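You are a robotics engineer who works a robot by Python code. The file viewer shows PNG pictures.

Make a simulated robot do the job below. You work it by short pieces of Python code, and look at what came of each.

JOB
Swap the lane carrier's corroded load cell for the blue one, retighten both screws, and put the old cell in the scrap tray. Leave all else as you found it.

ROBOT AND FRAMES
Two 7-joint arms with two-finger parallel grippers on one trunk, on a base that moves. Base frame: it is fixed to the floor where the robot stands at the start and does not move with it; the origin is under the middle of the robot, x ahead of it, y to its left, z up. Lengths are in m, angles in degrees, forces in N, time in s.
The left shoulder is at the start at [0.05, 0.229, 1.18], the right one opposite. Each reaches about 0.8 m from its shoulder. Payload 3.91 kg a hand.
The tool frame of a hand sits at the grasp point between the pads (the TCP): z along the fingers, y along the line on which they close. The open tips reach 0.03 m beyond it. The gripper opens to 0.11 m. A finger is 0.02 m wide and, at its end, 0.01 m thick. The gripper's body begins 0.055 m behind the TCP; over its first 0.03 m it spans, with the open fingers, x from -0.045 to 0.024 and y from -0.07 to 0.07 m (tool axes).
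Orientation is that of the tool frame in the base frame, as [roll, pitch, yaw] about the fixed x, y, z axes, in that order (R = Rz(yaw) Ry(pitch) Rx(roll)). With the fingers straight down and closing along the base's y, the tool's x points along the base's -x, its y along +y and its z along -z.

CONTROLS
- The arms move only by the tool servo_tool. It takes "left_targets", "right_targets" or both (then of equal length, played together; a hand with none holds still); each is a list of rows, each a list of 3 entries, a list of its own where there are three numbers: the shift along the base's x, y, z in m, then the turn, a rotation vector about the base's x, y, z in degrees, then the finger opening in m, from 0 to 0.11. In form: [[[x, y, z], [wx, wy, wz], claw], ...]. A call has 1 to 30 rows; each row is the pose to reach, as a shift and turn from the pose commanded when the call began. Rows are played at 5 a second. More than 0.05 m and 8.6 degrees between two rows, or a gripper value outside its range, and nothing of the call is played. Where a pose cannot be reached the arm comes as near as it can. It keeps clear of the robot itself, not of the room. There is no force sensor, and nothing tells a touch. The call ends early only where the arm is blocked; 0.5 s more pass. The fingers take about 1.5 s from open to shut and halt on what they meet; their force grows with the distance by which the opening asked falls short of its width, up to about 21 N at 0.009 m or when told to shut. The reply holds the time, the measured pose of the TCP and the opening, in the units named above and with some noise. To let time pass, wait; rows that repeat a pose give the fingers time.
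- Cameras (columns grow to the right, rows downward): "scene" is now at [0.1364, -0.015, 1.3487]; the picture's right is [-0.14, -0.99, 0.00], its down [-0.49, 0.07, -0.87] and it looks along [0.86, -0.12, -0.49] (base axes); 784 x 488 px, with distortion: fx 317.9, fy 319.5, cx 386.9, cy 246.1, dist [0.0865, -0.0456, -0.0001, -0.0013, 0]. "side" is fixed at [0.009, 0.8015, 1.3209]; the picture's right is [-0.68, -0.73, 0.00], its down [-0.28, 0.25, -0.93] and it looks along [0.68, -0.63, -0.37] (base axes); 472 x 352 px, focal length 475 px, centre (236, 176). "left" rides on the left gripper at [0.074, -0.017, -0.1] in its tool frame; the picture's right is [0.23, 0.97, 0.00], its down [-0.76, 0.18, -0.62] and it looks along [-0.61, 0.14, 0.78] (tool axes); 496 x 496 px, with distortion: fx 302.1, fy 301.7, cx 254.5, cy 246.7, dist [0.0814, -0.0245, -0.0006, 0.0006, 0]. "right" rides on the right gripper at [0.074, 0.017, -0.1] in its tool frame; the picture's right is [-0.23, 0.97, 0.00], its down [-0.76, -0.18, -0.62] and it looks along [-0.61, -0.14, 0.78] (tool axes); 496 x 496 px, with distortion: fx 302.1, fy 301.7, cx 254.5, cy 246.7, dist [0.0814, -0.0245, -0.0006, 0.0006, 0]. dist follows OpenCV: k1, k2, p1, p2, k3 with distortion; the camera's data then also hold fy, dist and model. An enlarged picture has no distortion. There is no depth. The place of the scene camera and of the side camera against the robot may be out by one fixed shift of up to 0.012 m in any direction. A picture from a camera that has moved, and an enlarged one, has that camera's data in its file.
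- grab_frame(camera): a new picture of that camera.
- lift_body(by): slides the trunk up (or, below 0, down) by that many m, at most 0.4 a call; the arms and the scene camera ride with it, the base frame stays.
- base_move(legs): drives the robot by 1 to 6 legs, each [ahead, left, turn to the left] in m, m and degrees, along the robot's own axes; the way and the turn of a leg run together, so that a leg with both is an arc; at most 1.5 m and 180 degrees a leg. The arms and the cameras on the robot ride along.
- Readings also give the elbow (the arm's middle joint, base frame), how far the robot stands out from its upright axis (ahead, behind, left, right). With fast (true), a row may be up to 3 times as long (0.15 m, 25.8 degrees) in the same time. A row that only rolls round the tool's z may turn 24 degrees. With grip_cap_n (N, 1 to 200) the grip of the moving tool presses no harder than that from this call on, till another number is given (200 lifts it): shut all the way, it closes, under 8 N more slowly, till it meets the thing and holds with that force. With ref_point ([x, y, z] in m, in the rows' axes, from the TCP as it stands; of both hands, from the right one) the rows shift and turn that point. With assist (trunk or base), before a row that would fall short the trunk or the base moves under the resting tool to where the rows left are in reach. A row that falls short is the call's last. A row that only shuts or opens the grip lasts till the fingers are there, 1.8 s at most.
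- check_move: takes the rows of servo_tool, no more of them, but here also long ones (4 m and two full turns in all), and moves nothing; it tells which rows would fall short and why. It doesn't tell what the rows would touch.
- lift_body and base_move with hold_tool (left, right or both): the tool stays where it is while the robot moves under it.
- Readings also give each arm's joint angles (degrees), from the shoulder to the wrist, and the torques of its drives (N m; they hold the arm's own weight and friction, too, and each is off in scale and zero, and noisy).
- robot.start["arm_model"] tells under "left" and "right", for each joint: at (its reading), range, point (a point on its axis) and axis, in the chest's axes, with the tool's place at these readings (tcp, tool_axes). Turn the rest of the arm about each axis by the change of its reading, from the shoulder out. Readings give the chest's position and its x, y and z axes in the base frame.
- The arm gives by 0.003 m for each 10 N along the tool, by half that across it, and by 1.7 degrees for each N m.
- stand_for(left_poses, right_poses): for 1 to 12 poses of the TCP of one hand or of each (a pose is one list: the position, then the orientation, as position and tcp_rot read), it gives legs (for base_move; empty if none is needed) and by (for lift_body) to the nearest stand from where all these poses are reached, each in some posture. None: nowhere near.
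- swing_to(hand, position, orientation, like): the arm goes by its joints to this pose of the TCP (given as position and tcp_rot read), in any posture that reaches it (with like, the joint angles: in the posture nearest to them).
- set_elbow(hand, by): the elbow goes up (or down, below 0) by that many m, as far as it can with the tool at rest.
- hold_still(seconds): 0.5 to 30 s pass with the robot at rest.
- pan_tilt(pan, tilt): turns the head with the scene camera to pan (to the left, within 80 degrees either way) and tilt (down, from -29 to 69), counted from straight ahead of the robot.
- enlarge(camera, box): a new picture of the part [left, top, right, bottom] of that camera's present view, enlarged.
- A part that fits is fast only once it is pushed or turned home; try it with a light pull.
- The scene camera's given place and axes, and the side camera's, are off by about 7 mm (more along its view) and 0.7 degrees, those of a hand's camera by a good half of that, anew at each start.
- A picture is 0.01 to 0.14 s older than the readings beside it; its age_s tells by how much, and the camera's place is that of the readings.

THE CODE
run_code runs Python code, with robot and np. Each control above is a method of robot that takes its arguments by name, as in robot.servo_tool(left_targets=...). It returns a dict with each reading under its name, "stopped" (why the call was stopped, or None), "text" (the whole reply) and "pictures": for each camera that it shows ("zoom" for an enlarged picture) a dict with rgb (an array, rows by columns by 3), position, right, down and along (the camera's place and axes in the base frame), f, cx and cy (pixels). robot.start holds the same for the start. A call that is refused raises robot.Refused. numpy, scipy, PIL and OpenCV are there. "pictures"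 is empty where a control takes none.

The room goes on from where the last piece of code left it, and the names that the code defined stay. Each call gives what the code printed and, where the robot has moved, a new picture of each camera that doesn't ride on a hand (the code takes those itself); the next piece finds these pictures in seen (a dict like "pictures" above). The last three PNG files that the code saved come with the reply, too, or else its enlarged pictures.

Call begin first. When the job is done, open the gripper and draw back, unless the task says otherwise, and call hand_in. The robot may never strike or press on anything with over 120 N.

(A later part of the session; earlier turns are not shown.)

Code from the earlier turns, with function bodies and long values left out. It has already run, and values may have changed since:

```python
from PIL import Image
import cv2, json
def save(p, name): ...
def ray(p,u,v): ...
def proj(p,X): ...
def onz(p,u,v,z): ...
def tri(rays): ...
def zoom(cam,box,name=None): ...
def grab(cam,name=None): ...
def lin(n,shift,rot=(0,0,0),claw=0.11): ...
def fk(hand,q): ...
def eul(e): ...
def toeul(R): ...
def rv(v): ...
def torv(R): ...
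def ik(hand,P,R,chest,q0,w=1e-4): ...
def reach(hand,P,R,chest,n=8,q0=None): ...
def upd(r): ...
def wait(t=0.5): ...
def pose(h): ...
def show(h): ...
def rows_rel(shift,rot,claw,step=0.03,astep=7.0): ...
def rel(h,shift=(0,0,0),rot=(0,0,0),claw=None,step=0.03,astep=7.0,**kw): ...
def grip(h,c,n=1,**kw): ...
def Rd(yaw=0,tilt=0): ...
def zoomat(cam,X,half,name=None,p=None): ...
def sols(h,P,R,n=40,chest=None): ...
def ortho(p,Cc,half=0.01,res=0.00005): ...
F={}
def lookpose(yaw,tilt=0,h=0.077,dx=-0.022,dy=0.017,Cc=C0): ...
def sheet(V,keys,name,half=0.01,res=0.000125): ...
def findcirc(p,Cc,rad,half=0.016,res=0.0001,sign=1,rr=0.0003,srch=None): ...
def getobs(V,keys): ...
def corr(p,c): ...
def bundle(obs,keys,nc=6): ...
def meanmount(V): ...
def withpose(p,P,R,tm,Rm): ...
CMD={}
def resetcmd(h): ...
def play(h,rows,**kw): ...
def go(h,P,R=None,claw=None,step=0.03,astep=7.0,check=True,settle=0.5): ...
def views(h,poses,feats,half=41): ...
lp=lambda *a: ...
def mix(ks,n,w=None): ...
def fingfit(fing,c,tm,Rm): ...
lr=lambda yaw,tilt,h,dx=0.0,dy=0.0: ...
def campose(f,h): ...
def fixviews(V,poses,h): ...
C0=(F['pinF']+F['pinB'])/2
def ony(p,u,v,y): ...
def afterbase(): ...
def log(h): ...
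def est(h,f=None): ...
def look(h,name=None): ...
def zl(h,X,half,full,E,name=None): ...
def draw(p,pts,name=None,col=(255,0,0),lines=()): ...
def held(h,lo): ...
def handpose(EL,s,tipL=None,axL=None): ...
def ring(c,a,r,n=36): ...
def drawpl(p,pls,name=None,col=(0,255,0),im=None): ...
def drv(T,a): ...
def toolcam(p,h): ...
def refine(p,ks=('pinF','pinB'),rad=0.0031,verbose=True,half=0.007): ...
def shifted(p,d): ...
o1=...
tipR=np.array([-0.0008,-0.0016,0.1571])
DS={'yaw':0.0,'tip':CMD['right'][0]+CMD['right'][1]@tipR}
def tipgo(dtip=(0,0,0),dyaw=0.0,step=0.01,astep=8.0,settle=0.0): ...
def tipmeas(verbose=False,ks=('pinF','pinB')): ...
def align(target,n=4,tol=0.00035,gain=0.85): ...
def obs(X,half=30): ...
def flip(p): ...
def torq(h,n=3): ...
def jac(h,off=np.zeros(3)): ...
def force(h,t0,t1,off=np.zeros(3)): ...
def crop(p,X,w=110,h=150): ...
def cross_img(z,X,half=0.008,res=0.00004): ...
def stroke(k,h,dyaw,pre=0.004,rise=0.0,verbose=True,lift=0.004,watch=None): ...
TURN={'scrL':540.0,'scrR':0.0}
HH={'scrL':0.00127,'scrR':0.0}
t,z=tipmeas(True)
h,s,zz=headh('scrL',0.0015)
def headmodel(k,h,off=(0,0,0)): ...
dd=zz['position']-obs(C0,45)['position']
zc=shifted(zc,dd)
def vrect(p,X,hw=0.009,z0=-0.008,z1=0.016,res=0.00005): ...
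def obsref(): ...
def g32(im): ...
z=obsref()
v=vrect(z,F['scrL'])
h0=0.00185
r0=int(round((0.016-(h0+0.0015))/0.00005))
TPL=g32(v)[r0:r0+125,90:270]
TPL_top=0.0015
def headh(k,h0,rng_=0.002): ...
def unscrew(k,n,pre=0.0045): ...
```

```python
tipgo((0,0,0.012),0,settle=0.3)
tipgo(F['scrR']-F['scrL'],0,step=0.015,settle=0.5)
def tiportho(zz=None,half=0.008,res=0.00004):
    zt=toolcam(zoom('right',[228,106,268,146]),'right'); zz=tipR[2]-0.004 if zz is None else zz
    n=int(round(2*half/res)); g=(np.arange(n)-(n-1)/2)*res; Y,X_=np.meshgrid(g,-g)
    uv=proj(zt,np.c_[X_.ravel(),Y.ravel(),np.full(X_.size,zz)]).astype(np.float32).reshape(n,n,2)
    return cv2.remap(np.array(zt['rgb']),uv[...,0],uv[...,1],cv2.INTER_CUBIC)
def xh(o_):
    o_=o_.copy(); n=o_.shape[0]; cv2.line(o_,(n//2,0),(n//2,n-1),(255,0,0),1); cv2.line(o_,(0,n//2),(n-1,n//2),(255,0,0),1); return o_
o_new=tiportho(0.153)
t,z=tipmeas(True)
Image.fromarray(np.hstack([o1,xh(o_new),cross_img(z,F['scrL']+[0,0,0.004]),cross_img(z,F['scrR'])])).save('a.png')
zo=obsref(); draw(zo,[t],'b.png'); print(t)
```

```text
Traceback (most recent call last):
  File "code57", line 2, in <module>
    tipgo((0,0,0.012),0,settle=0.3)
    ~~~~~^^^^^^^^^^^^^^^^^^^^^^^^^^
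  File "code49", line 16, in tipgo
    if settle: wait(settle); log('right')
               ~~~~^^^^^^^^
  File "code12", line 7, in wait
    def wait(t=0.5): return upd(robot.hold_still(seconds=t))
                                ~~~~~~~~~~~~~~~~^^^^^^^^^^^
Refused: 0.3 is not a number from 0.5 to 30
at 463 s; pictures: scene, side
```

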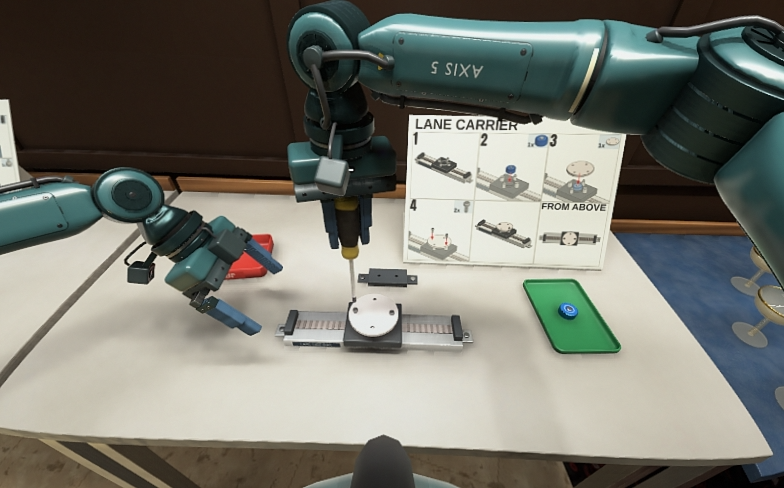

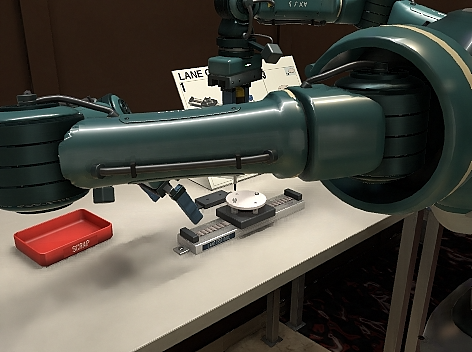

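```python
tipgo(F['scrR']-F['scrL'],0,step=0.015,settle=0.5)
def tiportho(zz=None,half=0.008,res=0.00004):
    zt=toolcam(zoom('right',[228,106,268,146]),'right'); zz=tipR[2]-0.004 if zz is None else zz
    n=int(round(2*half/res)); g=(np.arange(n)-(n-1)/2)*res; Y,X_=np.meshgrid(g,-g)
    uv=proj(zt,np.c_[X_.ravel(),Y.ravel(),np.full(X_.size,zz)]).astype(np.float32).reshape(n,n,2)
    return cv2.remap(np.array(zt['rgb']),uv[...,0],uv[...,1],cv2.INTER_CUBIC)
def xh(o_):
    o_=o_.copy(); n=o_.shape[0]; cv2.line(o_,(n//2,0),(n//2,n-1),(255,0,0),1); cv2.line(o_,(0,n//2),(n-1,n//2),(255,0,0),1); return o_
o_new=tiportho(0.153)
t,z=tipmeas(True)
Image.fromarray(np.hstack([o1,xh(o_new),cross_img(z,F['scrL']+[0,0,0.004]),cross_img(z,F['scrR'])])).save('a.png')
zo=obsref(); draw(zo,[t],'b.png'); print(t)
```

```text
pinF [ 0.0642 -0.0501  0.    ] [ 0.0631 -0.0507  0.0061] 0.04
   pinB [ 0.0609 -0.0021  0.    ] [ 0.0535 -0.004   0.0197] 0.04
[0.6201 0.1566 0.946 ]
at 465 s; pictures: scene, side, a.png, b.png
```

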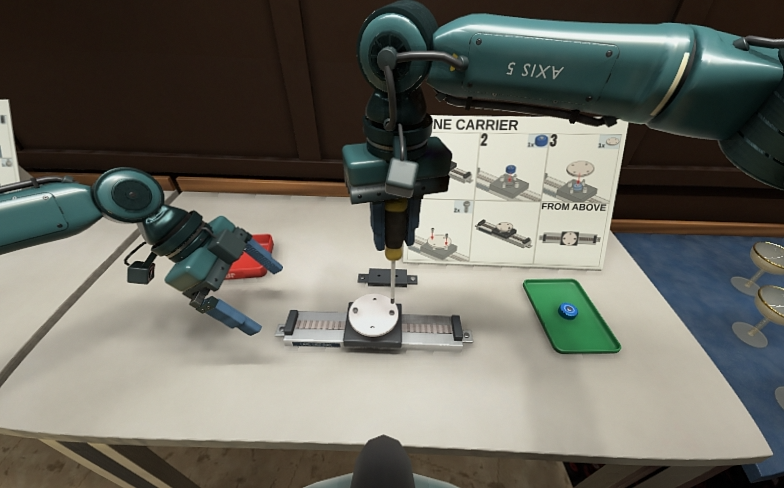

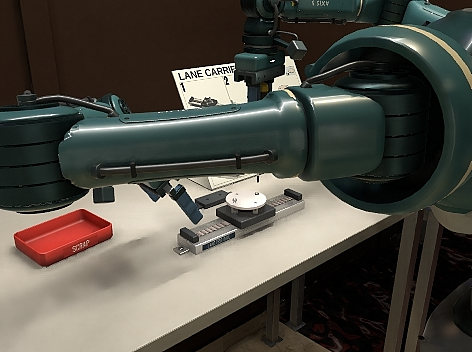

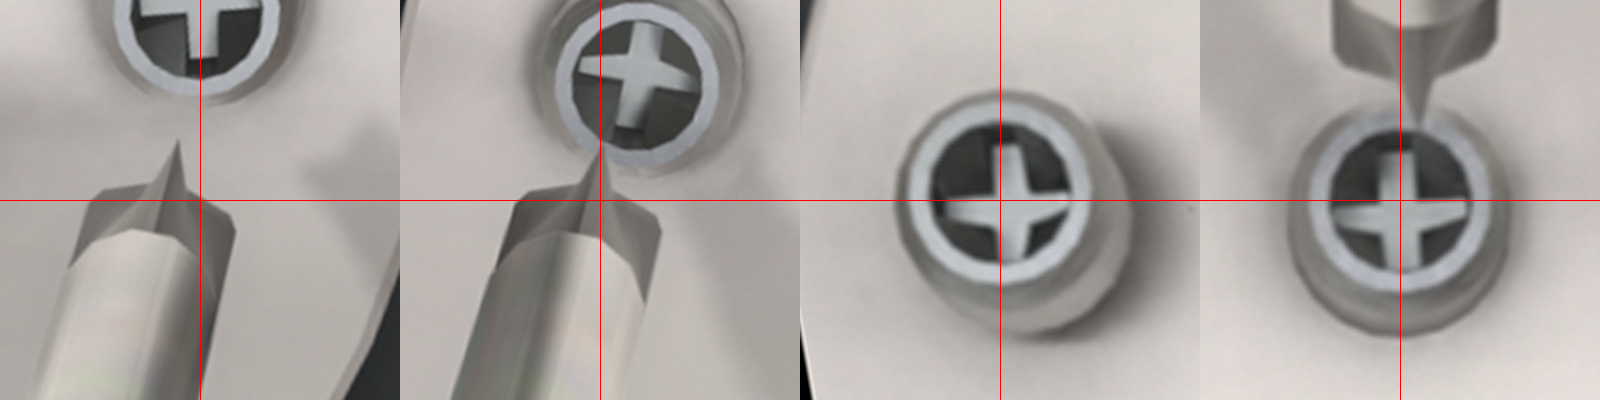

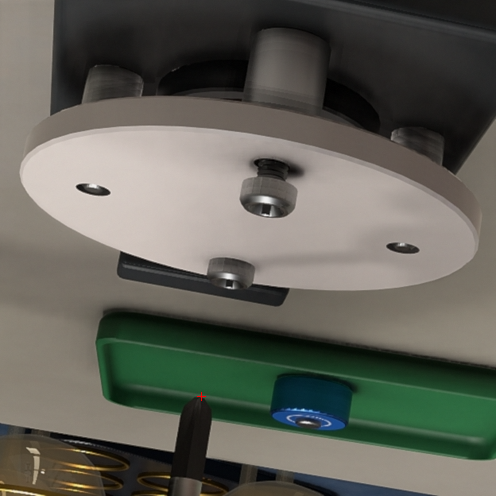

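```python
def settip(v):
    global tipR
    tipR=np.array(v,float); DS['tip']=CMD['right'][0]+CMD['right'][1]@tipR
settip([-0.0008,-0.0006,0.1571])
TIPT=g32(o_new)[150:290,100:275]; TIP0=tipR.copy()
z=obsref(); v=vrect(z,F['scrR'])
r0=int(round((0.016-0.0004)/0.00005)); TP={'scrR':(g32(v)[r0:r0+95,100:260],0.0004,100),'scrL':(TPL,TPL_top,90)}
def headh(k,h0,rng_=0.002):
    T_,top_,j0=TP[k]
    z=obsref(); v=vrect(z,F[k]); m=cv2.matchTemplate(g32(v),T_,cv2.TM_CCOEFF_NORMED)
    hs=0.016-np.arange(m.shape[0])*0.00005-top_
    m[np.abs(hs-h0)>rng_]=-1
    i,j=np.unravel_index(np.argmax(m),m.shape); return hs[i],m[i,j],v,(j-j0)*0.05
print(headh('scrR',0)[:2])
tipgo((0,0,-0.016),0,step=0.005,settle=0.5)
unscrew('scrR',3,pre=0.0055)
```

```text
(np.float64(-7.047314121155779e-19), np.float32(0.999704))
scrR above [0.4 0.4 3.3] seat [ 0.   0.  -3.5] [  1.   0. -10.] end [ 0.3 -0.2 -2.9] [-3.  1. -4.] tq7 -0.02 gap 0.0295
   turns 0.75 head 0.55 match 0.96 lat 0.05
scrR above [0.2 0.2 3.7] seat [ 0.2  0.1 -2.6] [  0.   1. -11.] end [ 0.3 -0.2 -2.5] [-3.  3. -8.] tq7 -0.03 gap 0.0295
   turns 1.5 head 1.15 match 0.92 lat 0.0
scrR above [ 0.2 -0.3  3. ] seat [ 0.3  0.5 -2.8] [ 0. -0. -9.] end [ 0.2 -0.3 -1.3] [-3.  2. -7.] tq7 0.0 gap 0.0295
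   turns 2.25 head 1.7 match 0.91 lat 0.05
at 531 s; pictures: scene, side, a.png
```

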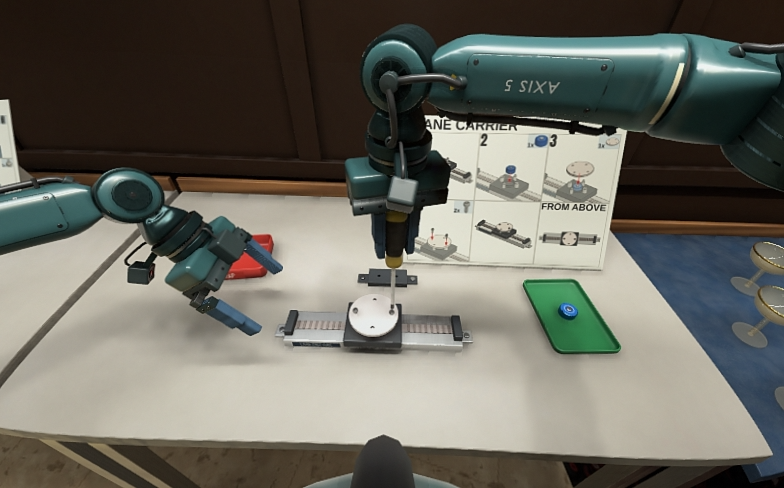

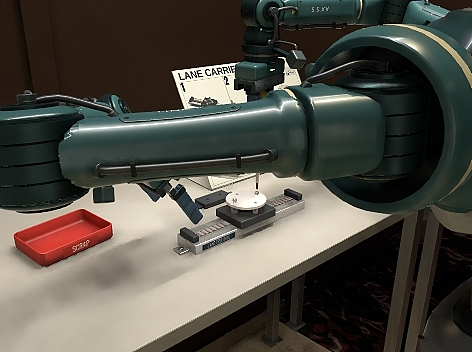

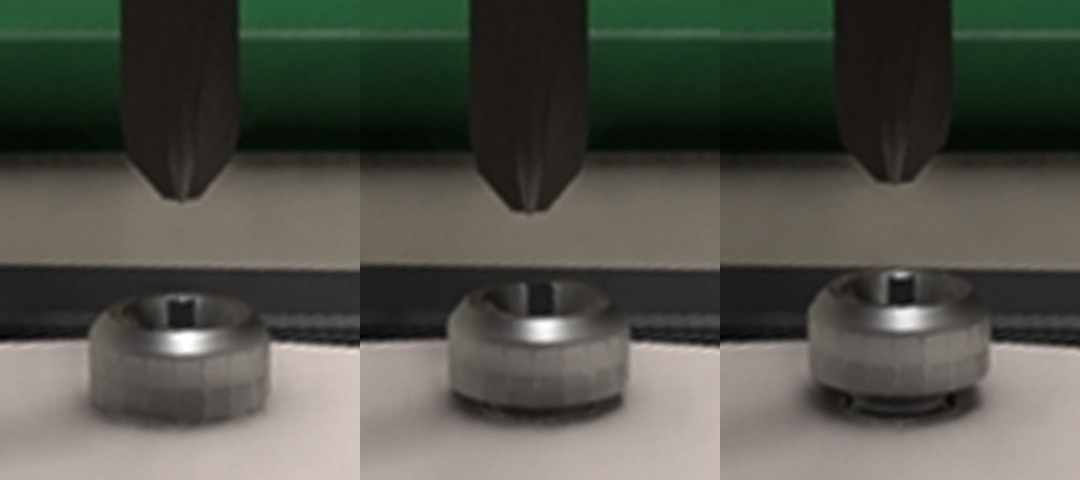

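```python
unscrew('scrR',4,pre=0.0045)
```

```text
scrR above [0.1 0.8 3.4] seat [ 0.3  0.4 -1.9] [-1.  0. -7.] end [ 0.2 -0.4 -1. ] [-5.  2. -2.] tq7 -0.01 gap 0.0295
   turns 3.0 head 2.35 match 0.87 lat 0.0
scrR above [ 0.  -0.   3.8] seat [ 0.4  0.3 -1.1] [ 0.  1. -9.] end [ 0.4 -0.3 -0.9] [-3.  3. -5.] tq7 -0.05 gap 0.0295
   turns 3.75 head 2.95 match 0.85 lat 0.0
scrR above [0.4 0.2 2.7] seat [ 0.4  0.1 -0.3] [ 0.  0. -8.] end [ 0.3 -0.3  0.1] [-3.  2. -2.] tq7 -0.03 gap 0.0295
   turns 4.5 head 3.6 match 0.88 lat 0.0
scrR above [0.5 0.4 2.7] seat [0.3 0.  0.5] [ 0.  0. -7.] end [ 0.3 -0.2  1.4] [-4.  3. -3.] tq7 -0.02 gap 0.0295
   turns 5.25 head 4.0 match 0.88 lat 0.3
at 620 s; pictures: scene, side, a.png
```

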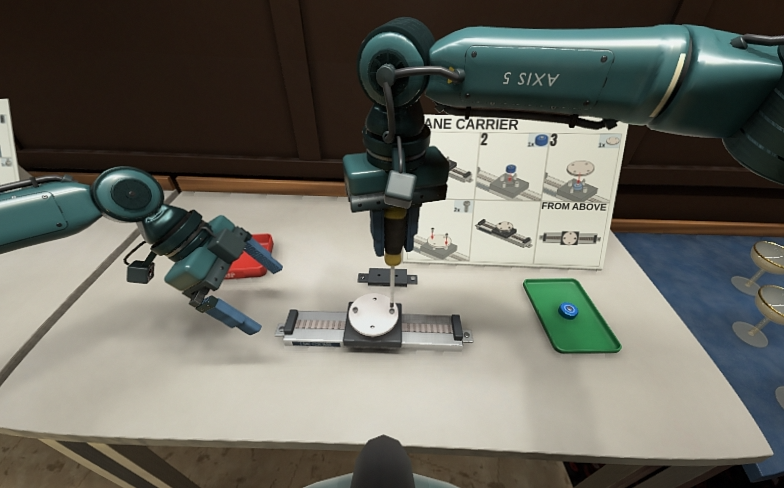

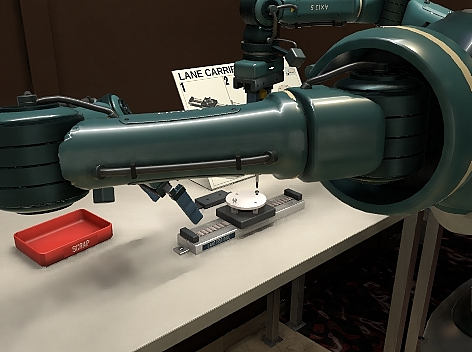

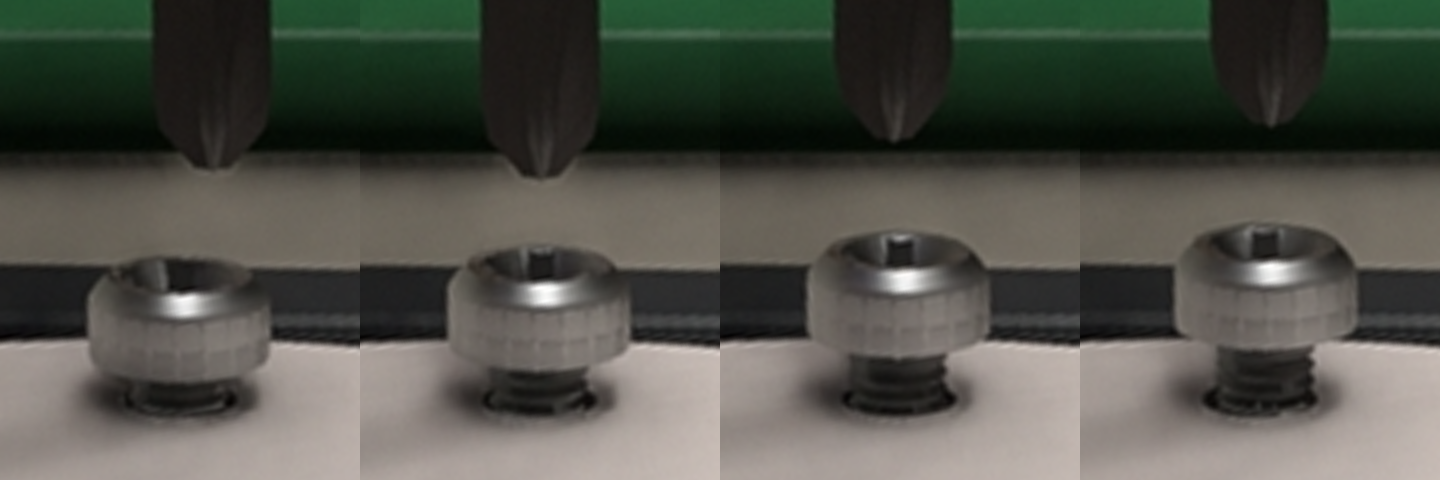

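```python
tipgo((0,0,0.04),0,step=0.01)
go('right',[0.53,-0.10,1.14],Rd(0),step=0.02,astep=4); held('right',0.027)
go('left',[0.62,0.30,1.0],Rd(-45,10),claw=0.03)
go('left',F['scrL']+[0,0,0.05],Rd(0))
def lmeas(ks=('pinF','pinB'),verbose=False,half=45):
    f,E=look('left'); ds=[]
    for k in ks:
        z=zl('left',F[k],41,f,E)
        X,r_,s=findcirc(z,F[k],0.0031,half=0.007,rr=0.0001,srch=0.0035)
        o=np.array(z['position']); d=(X-o)/np.linalg.norm(X-o); e=F[k]-X; e=e-d*(e@d)
        if verbose: print('  ',k,e*1000,round(s,3))
        if s>0.03: ds.append(e)
    d=np.mean(ds,0); return (E[0]+d,E[1]),shifted(f,d)
E,f=lmeas(verbose=True); print(E[0]-F['scrL'],torv(E[1]@Rd(0).T)); save(f,'a.png')
z=zl('left',F['scrL'],41,f,E); drawpl(z,headmodel('scrL',0.004),'b.png');
```

```text
pinF [ 0.5266 -0.4307  0.1961] 0.04
   pinB [ 0.5313  3.4005 -0.0392] 0.014
[-0.0001 -0.0006  0.0504] [ 0.2593  0.1886 -0.3062]
at 629 s; pictures: scene, side, a.png, b.png
```

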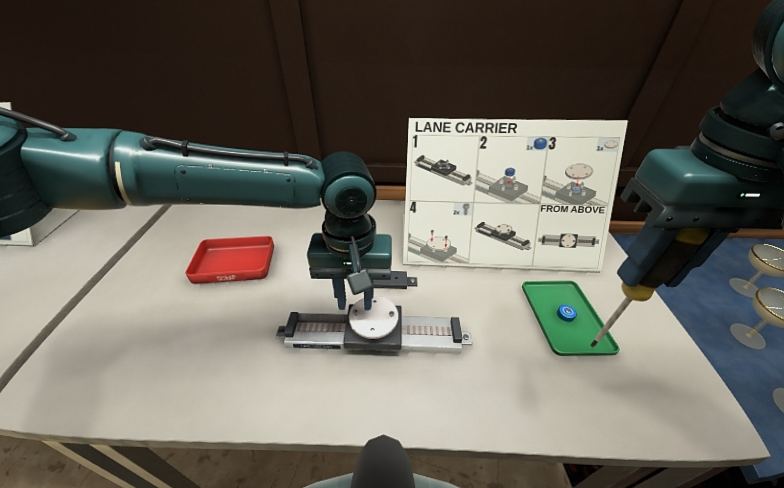

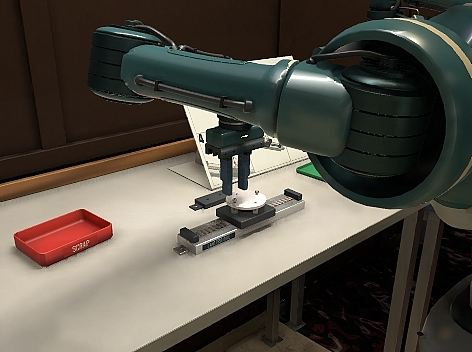

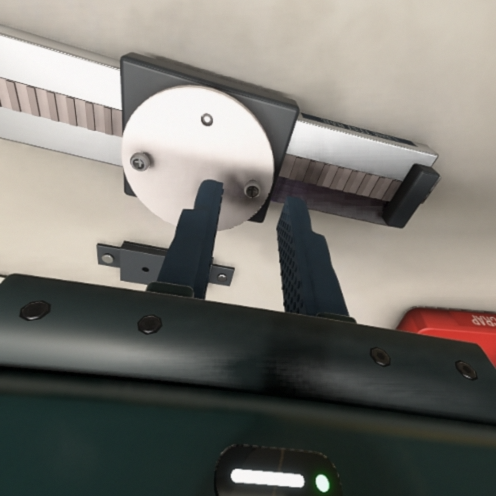

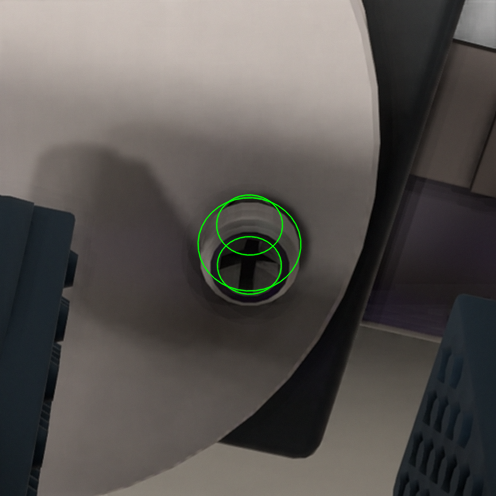

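```python
def lalign(target,ks=('pinF','pinB'),n=4,tol=0.0004,ztol=0.0006,gain=0.8,R=None,meas=None):
    for i in range(n+1):
        E,f=(meas or lmeas)(ks); e=target-E[0]
        w=np.zeros(3) if R is None else torv(R@E[1].T)
        print('  err',(e*1000).round(2),w.round(2))
        if (np.linalg.norm(e[:2])<tol and abs(e[2])<ztol and np.linalg.norm(w)<0.4) or i==n: break
        rel('left',e*gain,w*gain if np.linalg.norm(w)>0.25 else np.zeros(3),step=0.005); wait(0.5); log('left')
    return E,f
grip('left',0.022)
rel('left',F['scrL']+[0,0,0.032]-E[0],torv(Rd(0)@E[1].T),step=0.006); wait(0.5)
E,f=lalign(F['scrL']+[0,0.0002,0.0272],('pinF',),R=Rd(0))
z=zl('left',F['scrL'],41,f,E); drawpl(z,headmodel('scrL',0.004),'a.png')
zoom('side',[205,175,265,220],'b.png'); zoom('scene',[325,280,405,335],'c.png');
```

```text
err [-0.56 -0.97 -6.3 ] [ 0.23  0.3  -0.23]
  err [-1.05  0.73 -0.42] [ 0.26 -0.19 -0.14]
  err [ 0.   -0.11 -0.68] [-0.19 -0.09 -0.17]
  err [0.31 1.   0.44] [-0.16  0.26  0.25]
  err [ 0.01 -0.81  0.09] [ 0.21 -0.16 -0.18]
at 636 s; pictures: scene, side, a.png, b.png, c.png
```

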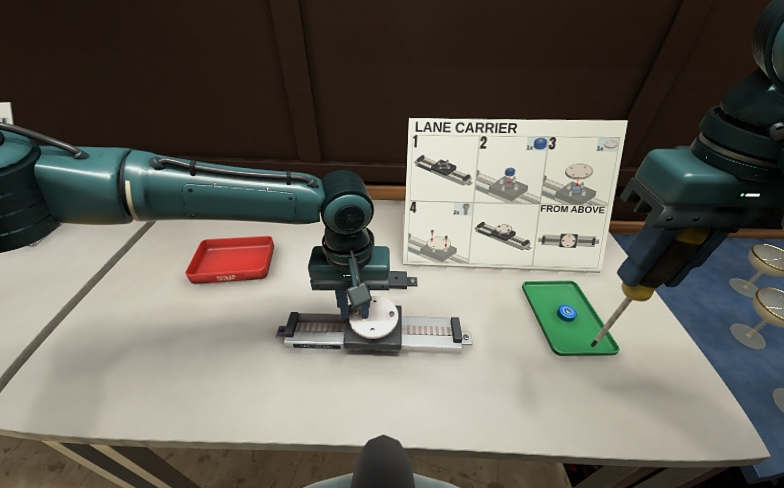

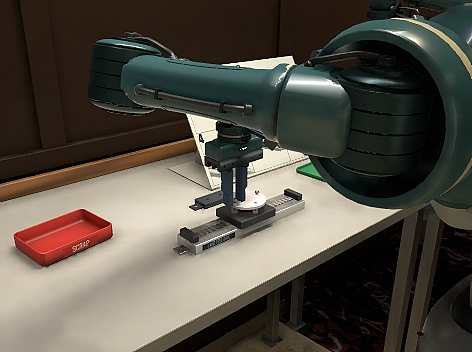

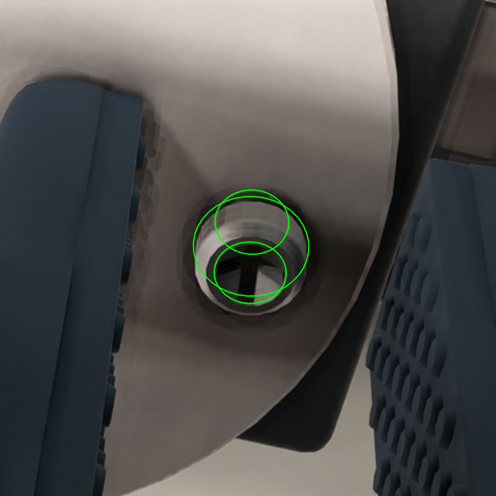

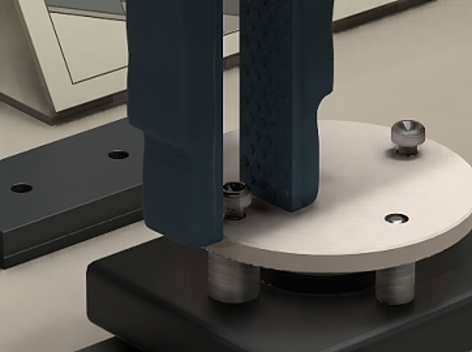

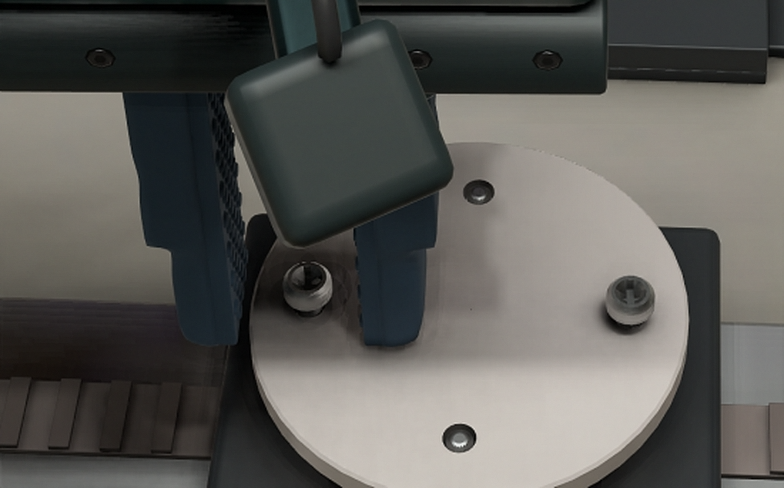

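```python
E,f=lalign(F['scrL']+[0,0.0002,0.0274],('pinF',),gain=0.6,n=5)
grip('left',0.013); grip('left',0.0,grip_cap_n=12); wait(1.0); show('left')
E,f=lmeas(('pinF',)); print((E[0]-F['scrL'])*1000); Epick=E
z1=zoom('left',[210,170,293,253])
t0=torq('left',2)
rel('left',(0,0,0.003),step=0.001); wait(0.5); print(force('left',t0,torq('left',2)))
z2=zoom('left',[210,170,293,253])
Image.fromarray(np.hstack([z1['rgb'],z2['rgb']])).save('a.png'); zoom('side',[205,175,265,220],'b.png');
E,f=lmeas(('pinF',),True); print((E[0]-F['scrL'])*1000)
```

```text
err [ 0.01 -0.81  0.29] [0. 0. 0.]
  err [ 0.05 -0.71  0.26] [0. 0. 0.]
  err [-0.14  0.44 -0.34] [0. 0. 0.]
  err [-0.12  0.36 -0.28] [0. 0. 0.]
left [0.6232, 0.2186, 0.9511] [-179.8, -0.1, -179.8] gap 0.0083 q [93.1, 21.4, -105.1, 95.9, 91.8, -75.6, 74.1] chest [0.1793, 0.1693, 1.2045]
[ 0.286   0.3725 27.6031]
[ 0.1923 -0.3393  0.0704]
   pinF [ 0.1106 -0.2032  0.0594] 0.04
[-0.4102  0.3339 30.3407]
at 644 s; pictures: scene, side, a.png, b.png
```

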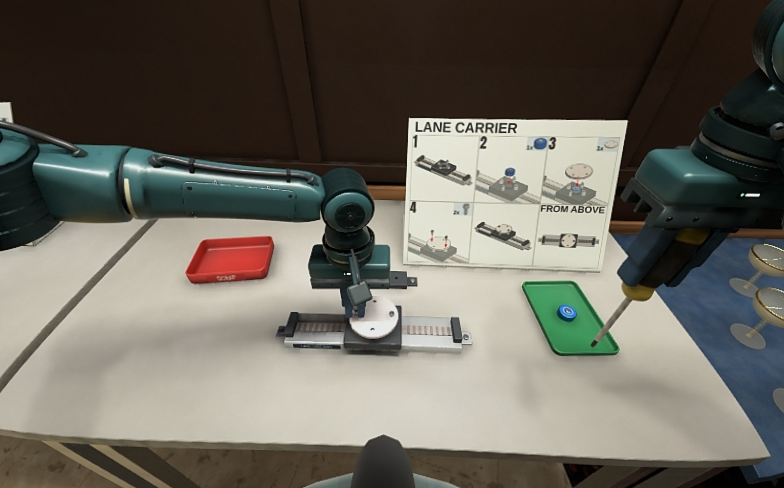

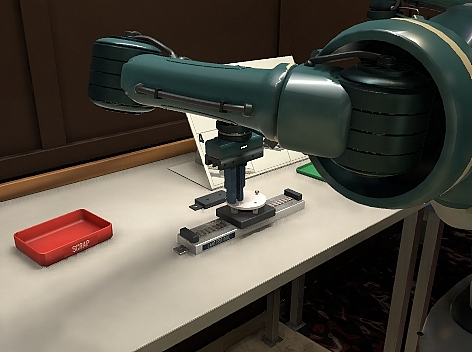

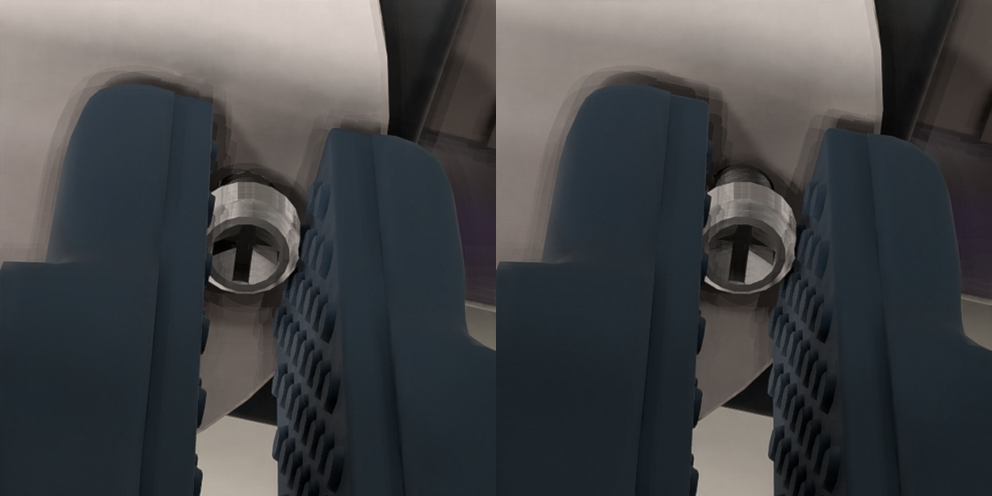

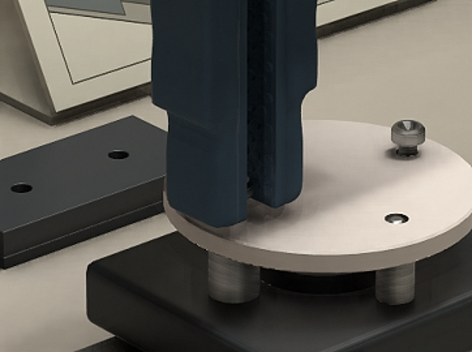

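```python
rel('left',(0,0,0.009),step=0.0015); rel('left',(0,0,0.015),step=0.005); wait(0.5); held('left',0.007)
zs1=zoom('left',[210,160,293,243]); zs2=zoom('side',[205,165,265,210],'b.png')
go('left',[F['holL'][0],F['holL'][1],0.975],Rd(0),step=0.015)
go('left',F['holL']+[0,0,0.05],Rd(0),step=0.012); held('left',0.007)
E,f=lmeas(('holL','holR'),True); print((E[0]-F['holL'])*1000)
z=zl('left',F['holL']+[0,0,0.01],41,f,E)
def scrmodel(E,top,L=0.010):
    c=E[0]+E[1]@top; a=E[1][:,2]
    return [ring(c,a,0.0036),ring(c+a*0.004,a,0.00475),ring(c+a*(0.004+L),a,0.0025)]
topL=Epick[1].T@(F['scrL']+[0,0,0.00405]-Epick[0]); print(topL)
Image.fromarray(np.hstack([zs1['rgb'],drawpl(z,scrmodel(E,topL)+[ring(F['holL'],np.array([0,0,1.]),0.0031)])])).save('a.png')
zoom('side',[180,175,240,220],'c.png');
```

```text
holL [-0.0392 -0.0334 -0.0228] 0.038
   holR [-0.0481 -0.0467 -0.0174] 0.04
[-0.0814  0.6838 51.0894]
[ 0.0002 -0.0003  0.0236]
at 652 s; pictures: scene, side, b.png, a.png, c.png
```

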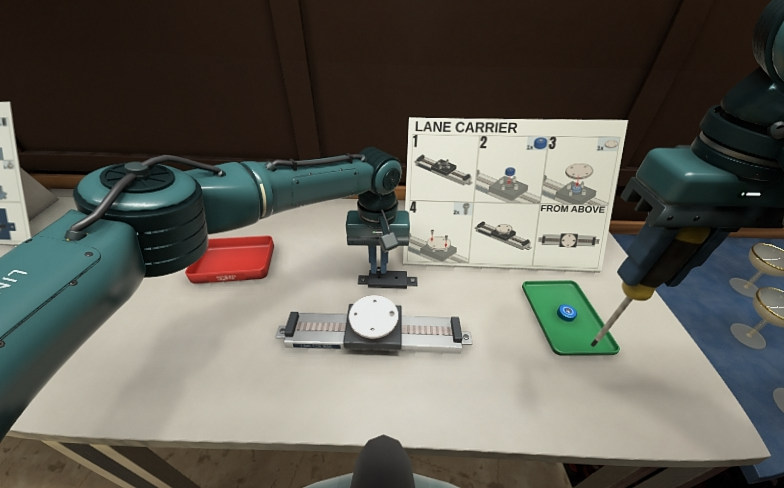

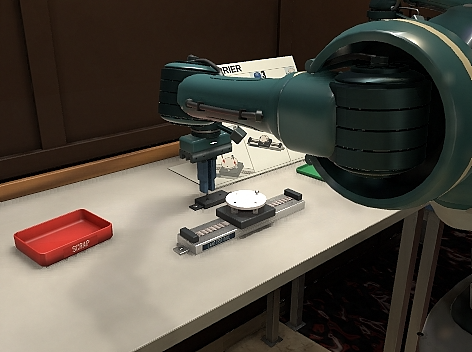

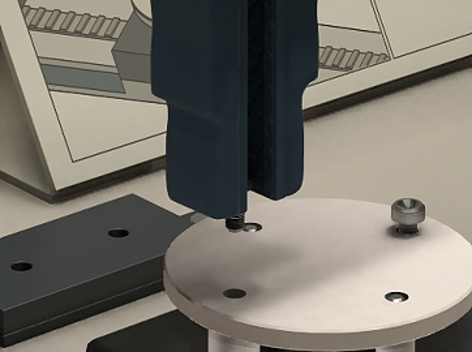

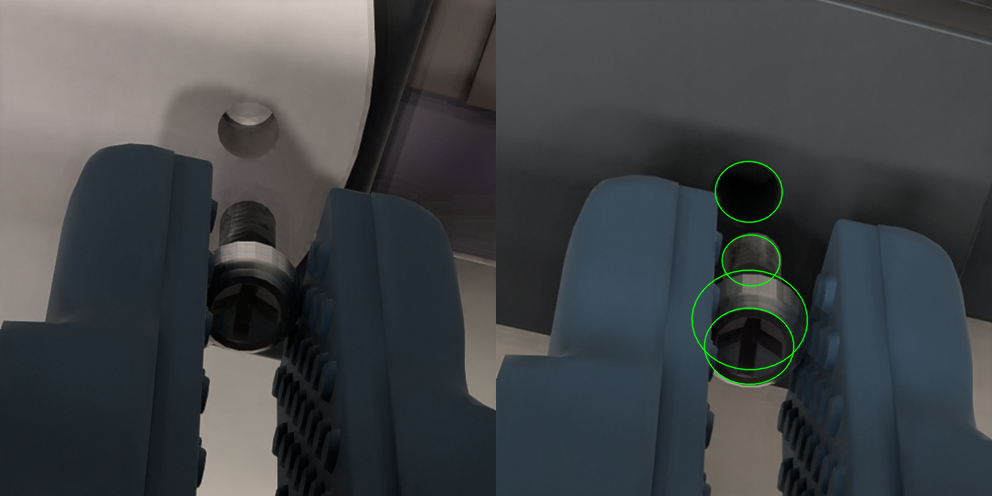

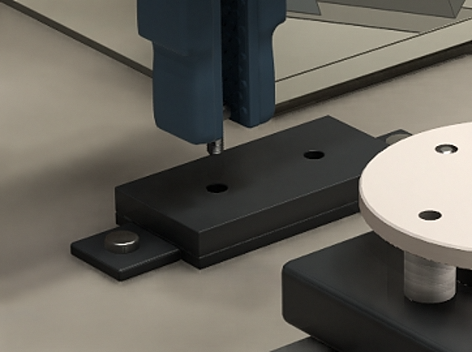

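```python
def place_screw(hole,top,ks,depth,L=0.010,name='a.png',sidebox=None):
    tipS=top+[0,0,0.004+L]
    tgt=lambda hgt: hole+[0,0,hgt]-Rd(0)@tipS
    E,f=lmeas(ks); rel('left',tgt(0.003)-E[0],step=0.004); wait(0.5)
    E,f=lalign(tgt(0.0018),ks,gain=0.6,n=8,tol=0.00035,ztol=0.0008)
    e=tgt(0.0018)-E[0]
    if np.linalg.norm(e[:2])>0.0006: raise RuntimeError('not aligned')
    ims=[drawpl(zl('left',hole,30,f,E),scrmodel(E,top,L)+[ring(hole,np.array([0,0,1.]),0.0031)])]
    t0=torq('left',2); hgt=0.0018-e[2]
    while hgt>-depth+1e-4:
        d=min(0.002,hgt+depth); rel('left',(0,0,-d),step=0.001); hgt-=d
        fo=force('left',t0,torq('left',2)); E,f=lmeas(ks); print('  in',round(hgt*1000,1),((E[0]-tgt(0))*1000).round(2),fo.round(1))
        ims.append(drawpl(zl('left',hole,30,f,E),scrmodel(E,top,L)))
        if abs(fo[2])>2.5: print('contact'); break
    Image.fromarray(np.hstack(ims[:2]+ims[-1:])).save(name)
    return E
E=place_screw(F['holL'],topL,('holR',),0.0062); zoom('side',[180,175,240,220],'c.png');
```

```text
err [-0.83 -0.65 -0.55] [0. 0. 0.]
  err [-0.84  0.41 -0.46] [0. 0. 0.]
  err [0.23 0.41 0.62] [0. 0. 0.]
  err [ 0.05  0.4  -0.32] [0. 0. 0.]
  err [ 0.16 -0.65 -0.5 ] [0. 0. 0.]
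  err [0.   0.45 0.76] [0. 0. 0.]
  err [-0.04  0.52 -0.26] [0. 0. 0.]
  err [-0.61 -0.28 -0.33] [0. 0. 0.]
  err [ 0.33 -0.2  -0.14] [0. 0. 0.]
  in -0.1 [0.   0.18 0.13] [ 0.2 -0.2  0.2]
  in -2.1 [-0.06 -0.1  -1.86] [0.1 0.1 0.3]
  in -4.1 [ 0.12 -0.07 -3.44] [ 0.  -0.3  0.1]
  in -6.1 [ 0.19  0.08 -5.73] [-0.  -0.2  0.1]
  in -6.2 [ 0.21  0.1  -5.79] [-0.1 -0.1  0.1]
at 670 s; pictures: scene, side, a.png, c.png
```

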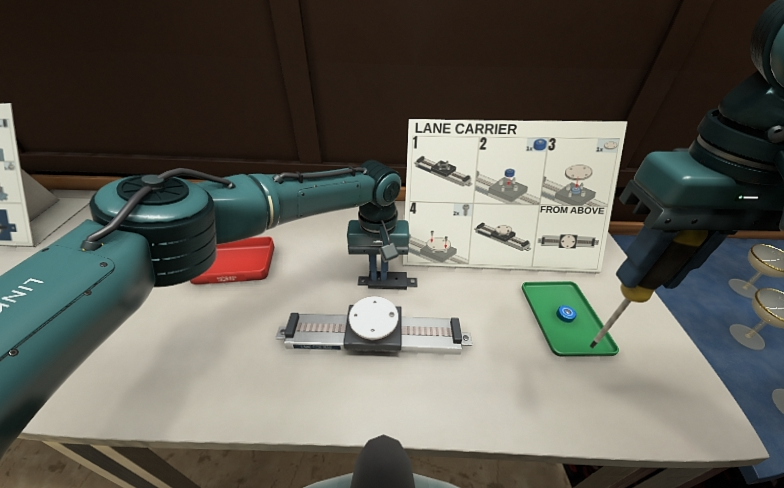

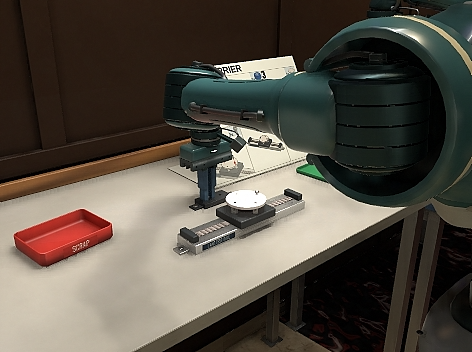

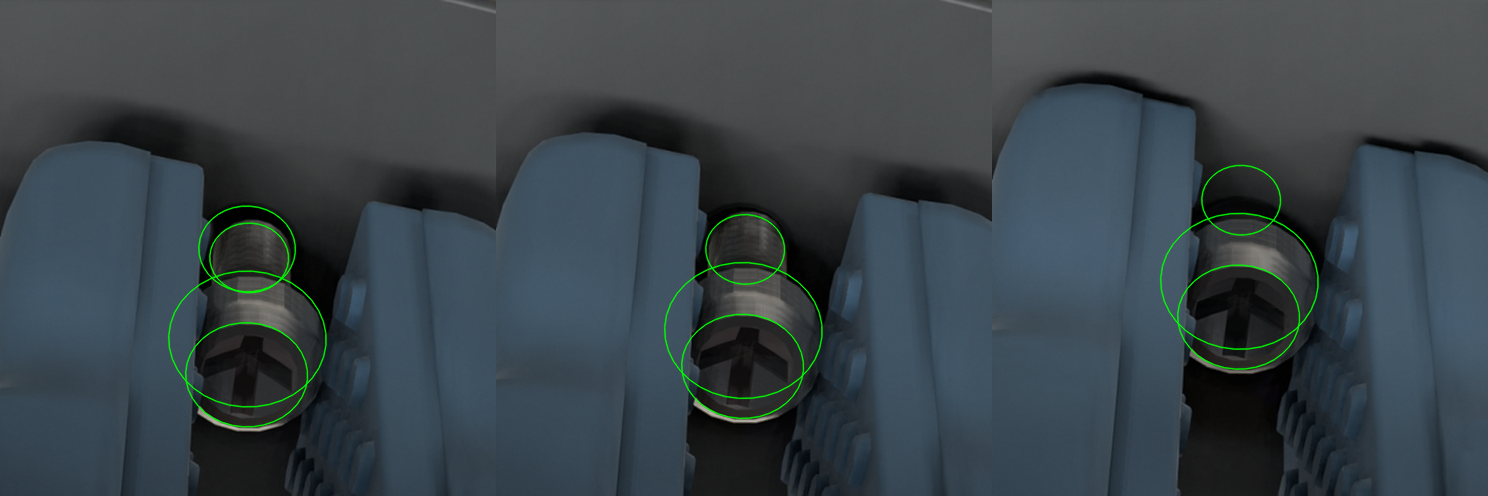

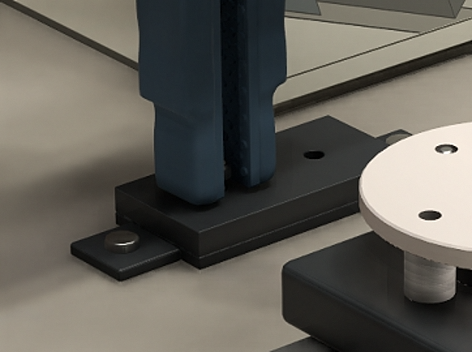

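```python
rel('left',(0,0,-0.0005)); grip('left',0.02); wait(0.5)
rel('left',(0,0,0.02),step=0.005); wait(0.5)
E,f=lmeas(('holR',)); z=zl('left',F['holL'],41,f,E); i1=np.array(z['rgb']); zoom('side',[180,175,240,220],'b.png')
go('left',[F['holL'][0],F['holL'][1],0.98],Rd(0))
go('left',F['scrR']+[0,0,0.056],Rd(0),claw=0.022)
E,f=lmeas(); rel('left',F['scrR']+[0,0,0.030]-E[0],step=0.006); wait(0.5)
E,f=lalign(F['scrR']+[0,0.0,0.0274],('pinF',),gain=0.6,n=6)
z=zl('left',F['scrR'],41,f,E); Image.fromarray(np.hstack([i1,drawpl(z,headmodel('scrR',0.004))])).save('a.png')
```

```text
err [-1.93  0.99 -2.66] [0. 0. 0.]
  err [-1.06  0.95 -1.1 ] [0. 0. 0.]
  err [-1.09 -0.06 -1.24] [0. 0. 0.]
  err [-0.04 -0.   -0.28] [0. 0. 0.]
at 682 s; pictures: scene, side, b.png, a.png
```

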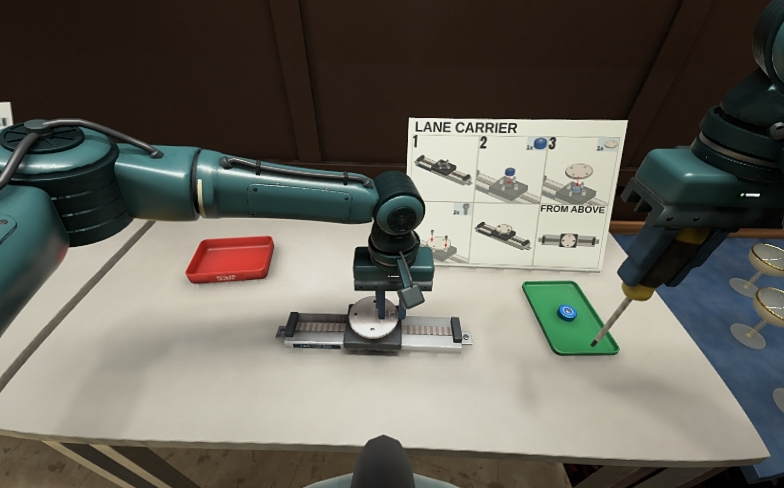

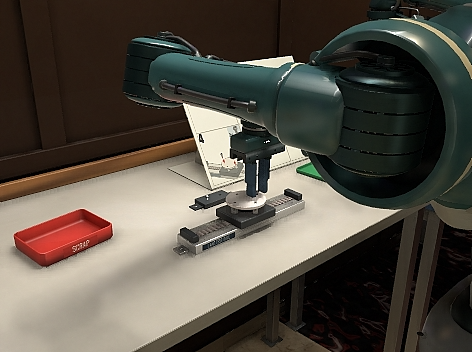

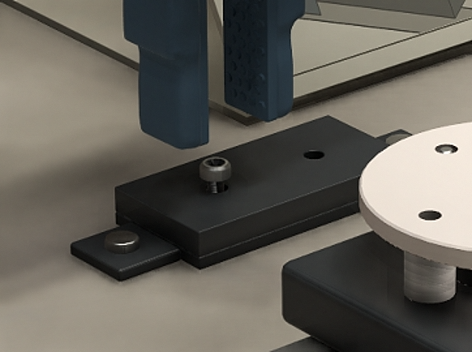

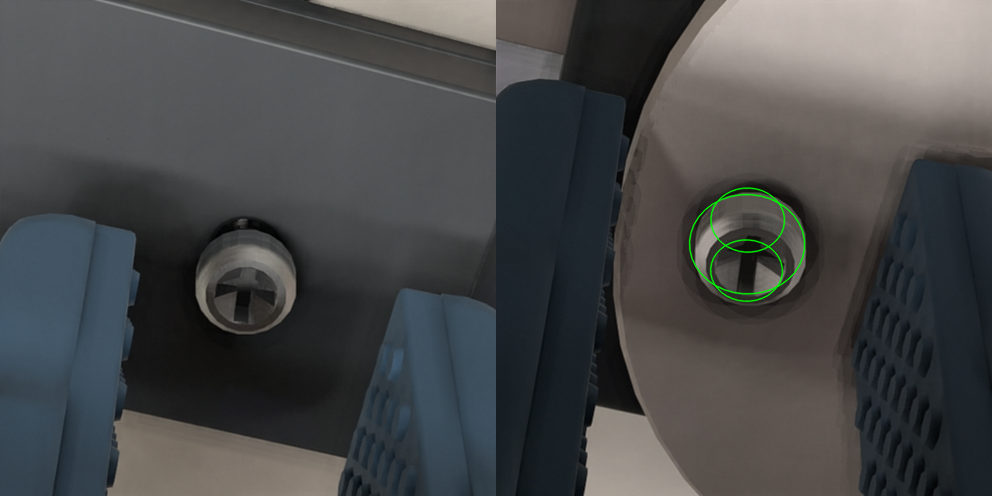

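```python
grip('left',0.013); grip('left',0.0,grip_cap_n=12); wait(1.0); show('left')
E,f=lmeas(('pinF',)); print((E[0]-F['scrR'])*1000); Epick=E
t0=torq('left',2)
rel('left',(0,0,0.003),step=0.001); wait(0.5); fo=force('left',t0,torq('left',2)); print(fo)
if abs(fo[2])>3: raise RuntimeError('resists')
rel('left',(0,0,0.009),step=0.0015); rel('left',(0,0,0.015),step=0.005); wait(0.5); held('left',0.007)
go('left',[F['holR'][0],F['holR'][1],0.975],Rd(0),step=0.015)
go('left',F['holR']+[0,0,0.05],Rd(0),step=0.012); held('left',0.007)
E,f=lmeas(('holR',),True); print((E[0]-F['holR'])*1000)
topR=Epick[1].T@(F['scrR']+[-0.0002,0.0002,0.004]-Epick[0]); print(topR)
z=zl('left',F['holR']+[0,0,0.01],41,f,E)
zz=zl('left',F['holR'],140,f,E)
Image.fromarray(np.hstack([drawpl(z,scrmodel(E,topR)+[ring(F['holR'],np.array([0,0,1.]),0.0031)]),cv2.resize(xh(ortho(zz,F['holR']-[0,0,0.008],0.07,0.0002)),(496,496))])).save('a.png')
```

```text
left [0.6217, 0.1586, 0.9508] [-179.8, -0.1, -179.9] gap 0.0085 q [92.3, 11.0, -104.1, 88.7, 92.8, -76.3, 77.2] chest [0.1784, 0.169, 1.2034]
[ 0.186  -0.0091 27.6838]
[ 0.227  -0.4697 -0.3076]
   holR [-0.0001 -0.32   -0.0337] 0.037
[ 0.153  -0.3354 51.1053]
[0.0004 0.0003 0.0237]
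at 695 s; pictures: scene, side, a.png
```

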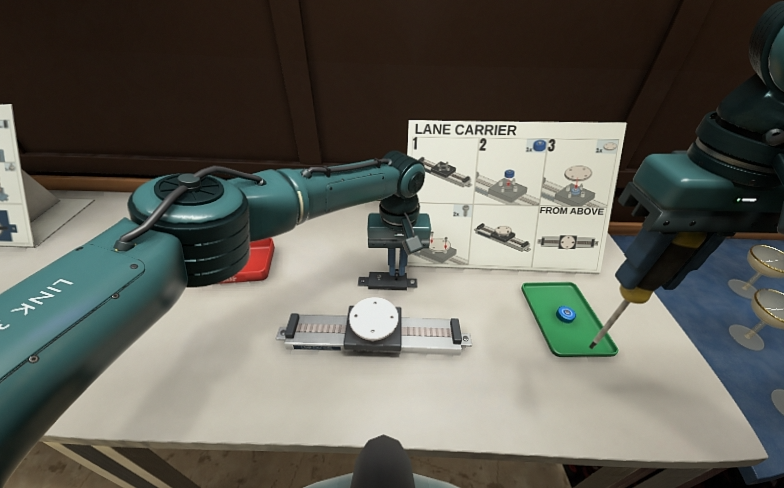

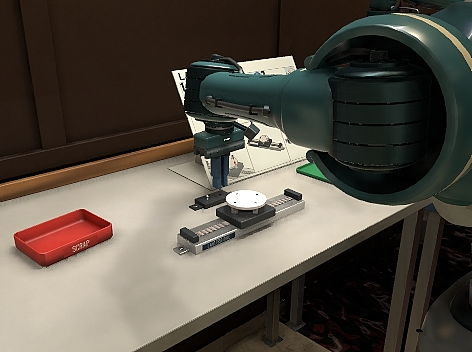

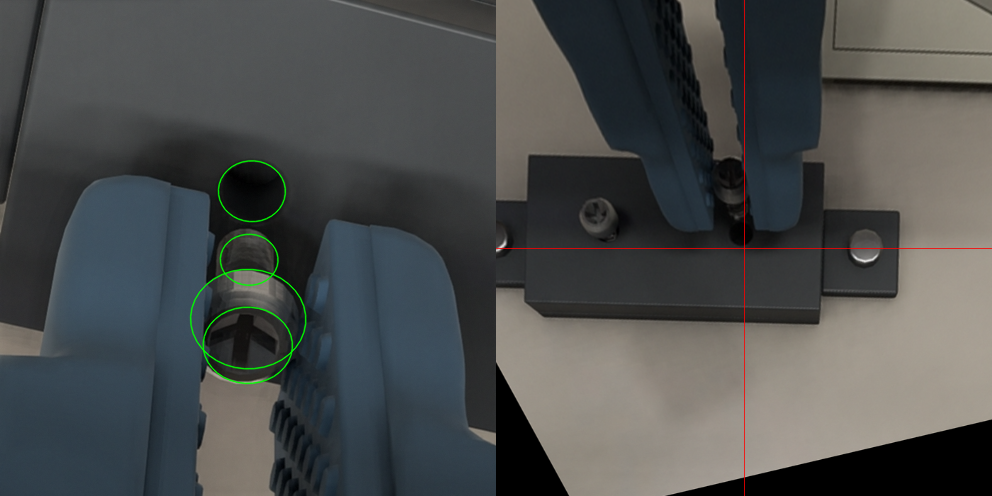

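```python
REF={}
def mkref(k,X,f,E,half=0.008):
    F[k]=np.array(X,float); z=zl('left',F[k],41,f,E); REF[k]=(g32(ortho(z,F[k],half,0.0001)),half); return ortho(z,F[k],half,0.0001)
def lmeas(ks=('pinF','pinB'),verbose=False,half=45):
    f,E=look('left'); ds=[]
    for k in ks:
        z=zl('left',F[k],41,f,E)
        if k in REF:
            T_,hf=REF[k]; m=cv2.matchTemplate(g32(ortho(z,F[k],hf+0.004,0.0001)),T_,cv2.TM_CCOEFF_NORMED)
            i,j=np.unravel_index(np.argmax(m),m.shape); X=F[k]+[-(i-40)*1e-4,-(j-40)*1e-4,0]; s=m[i,j]; ok=s>0.75
        else:
            X,r_,s=findcirc(z,F[k],0.0031,half=0.007,rr=0.0001,srch=0.0035); ok=s>0.03
        o=np.array(z['position']); d=(X-o)/np.linalg.norm(X-o); e=F[k]-X; e=e-d*(e@d)
        if verbose: print('  ',k,e*1000,round(float(s),3))
        if ok: ds.append(e)
    if not ds: raise RuntimeError('no reference found')
    d=np.mean(ds,0); return (E[0]+d,E[1]),shifted(f,d)
im=mkref('rivR',F['holR']+[0.0005,-0.0341,-0.008],f,E); 
topR=topR+[0.0004,-0.0004,0]
lmeas(('rivR','holR'),True)
E=place_screw(F['holR'],topR,('rivR',),0.0064); zoom('side',[180,175,240,220],'c.png');
```

```text
rivR [-0.0128 -0.297   0.0268] 0.999
   holR [ 0.0011 -0.3282 -0.034 ] 0.038
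  err [ 0.19 -0.38 -0.62] [0. 0. 0.]
  err [-0.61 -0.26  0.09] [0. 0. 0.]
  err [-0.61 -0.29  0.02] [0. 0. 0.]
  err [ 0.02 -0.25 -0.27] [0. 0. 0.]
  in 0.1 [0.   0.34 0.06] [-0.1  0.4  0.2]
  in -1.9 [-0.38 -0.03 -1.49] [-0.2 -0.1  0. ]
  in -3.9 [-0.26 -0.12 -3.77] [-0.3  0.4  0. ]
  in -5.9 [-1.03 -0.16 -5.73] [-0.6  1.  -1.6]
  in -6.4 [-0.18  0.09 -5.5 ] [ 0.6 -0.6 -2.9]
contact
at 709 s; pictures: scene, side, a.png, c.png
```

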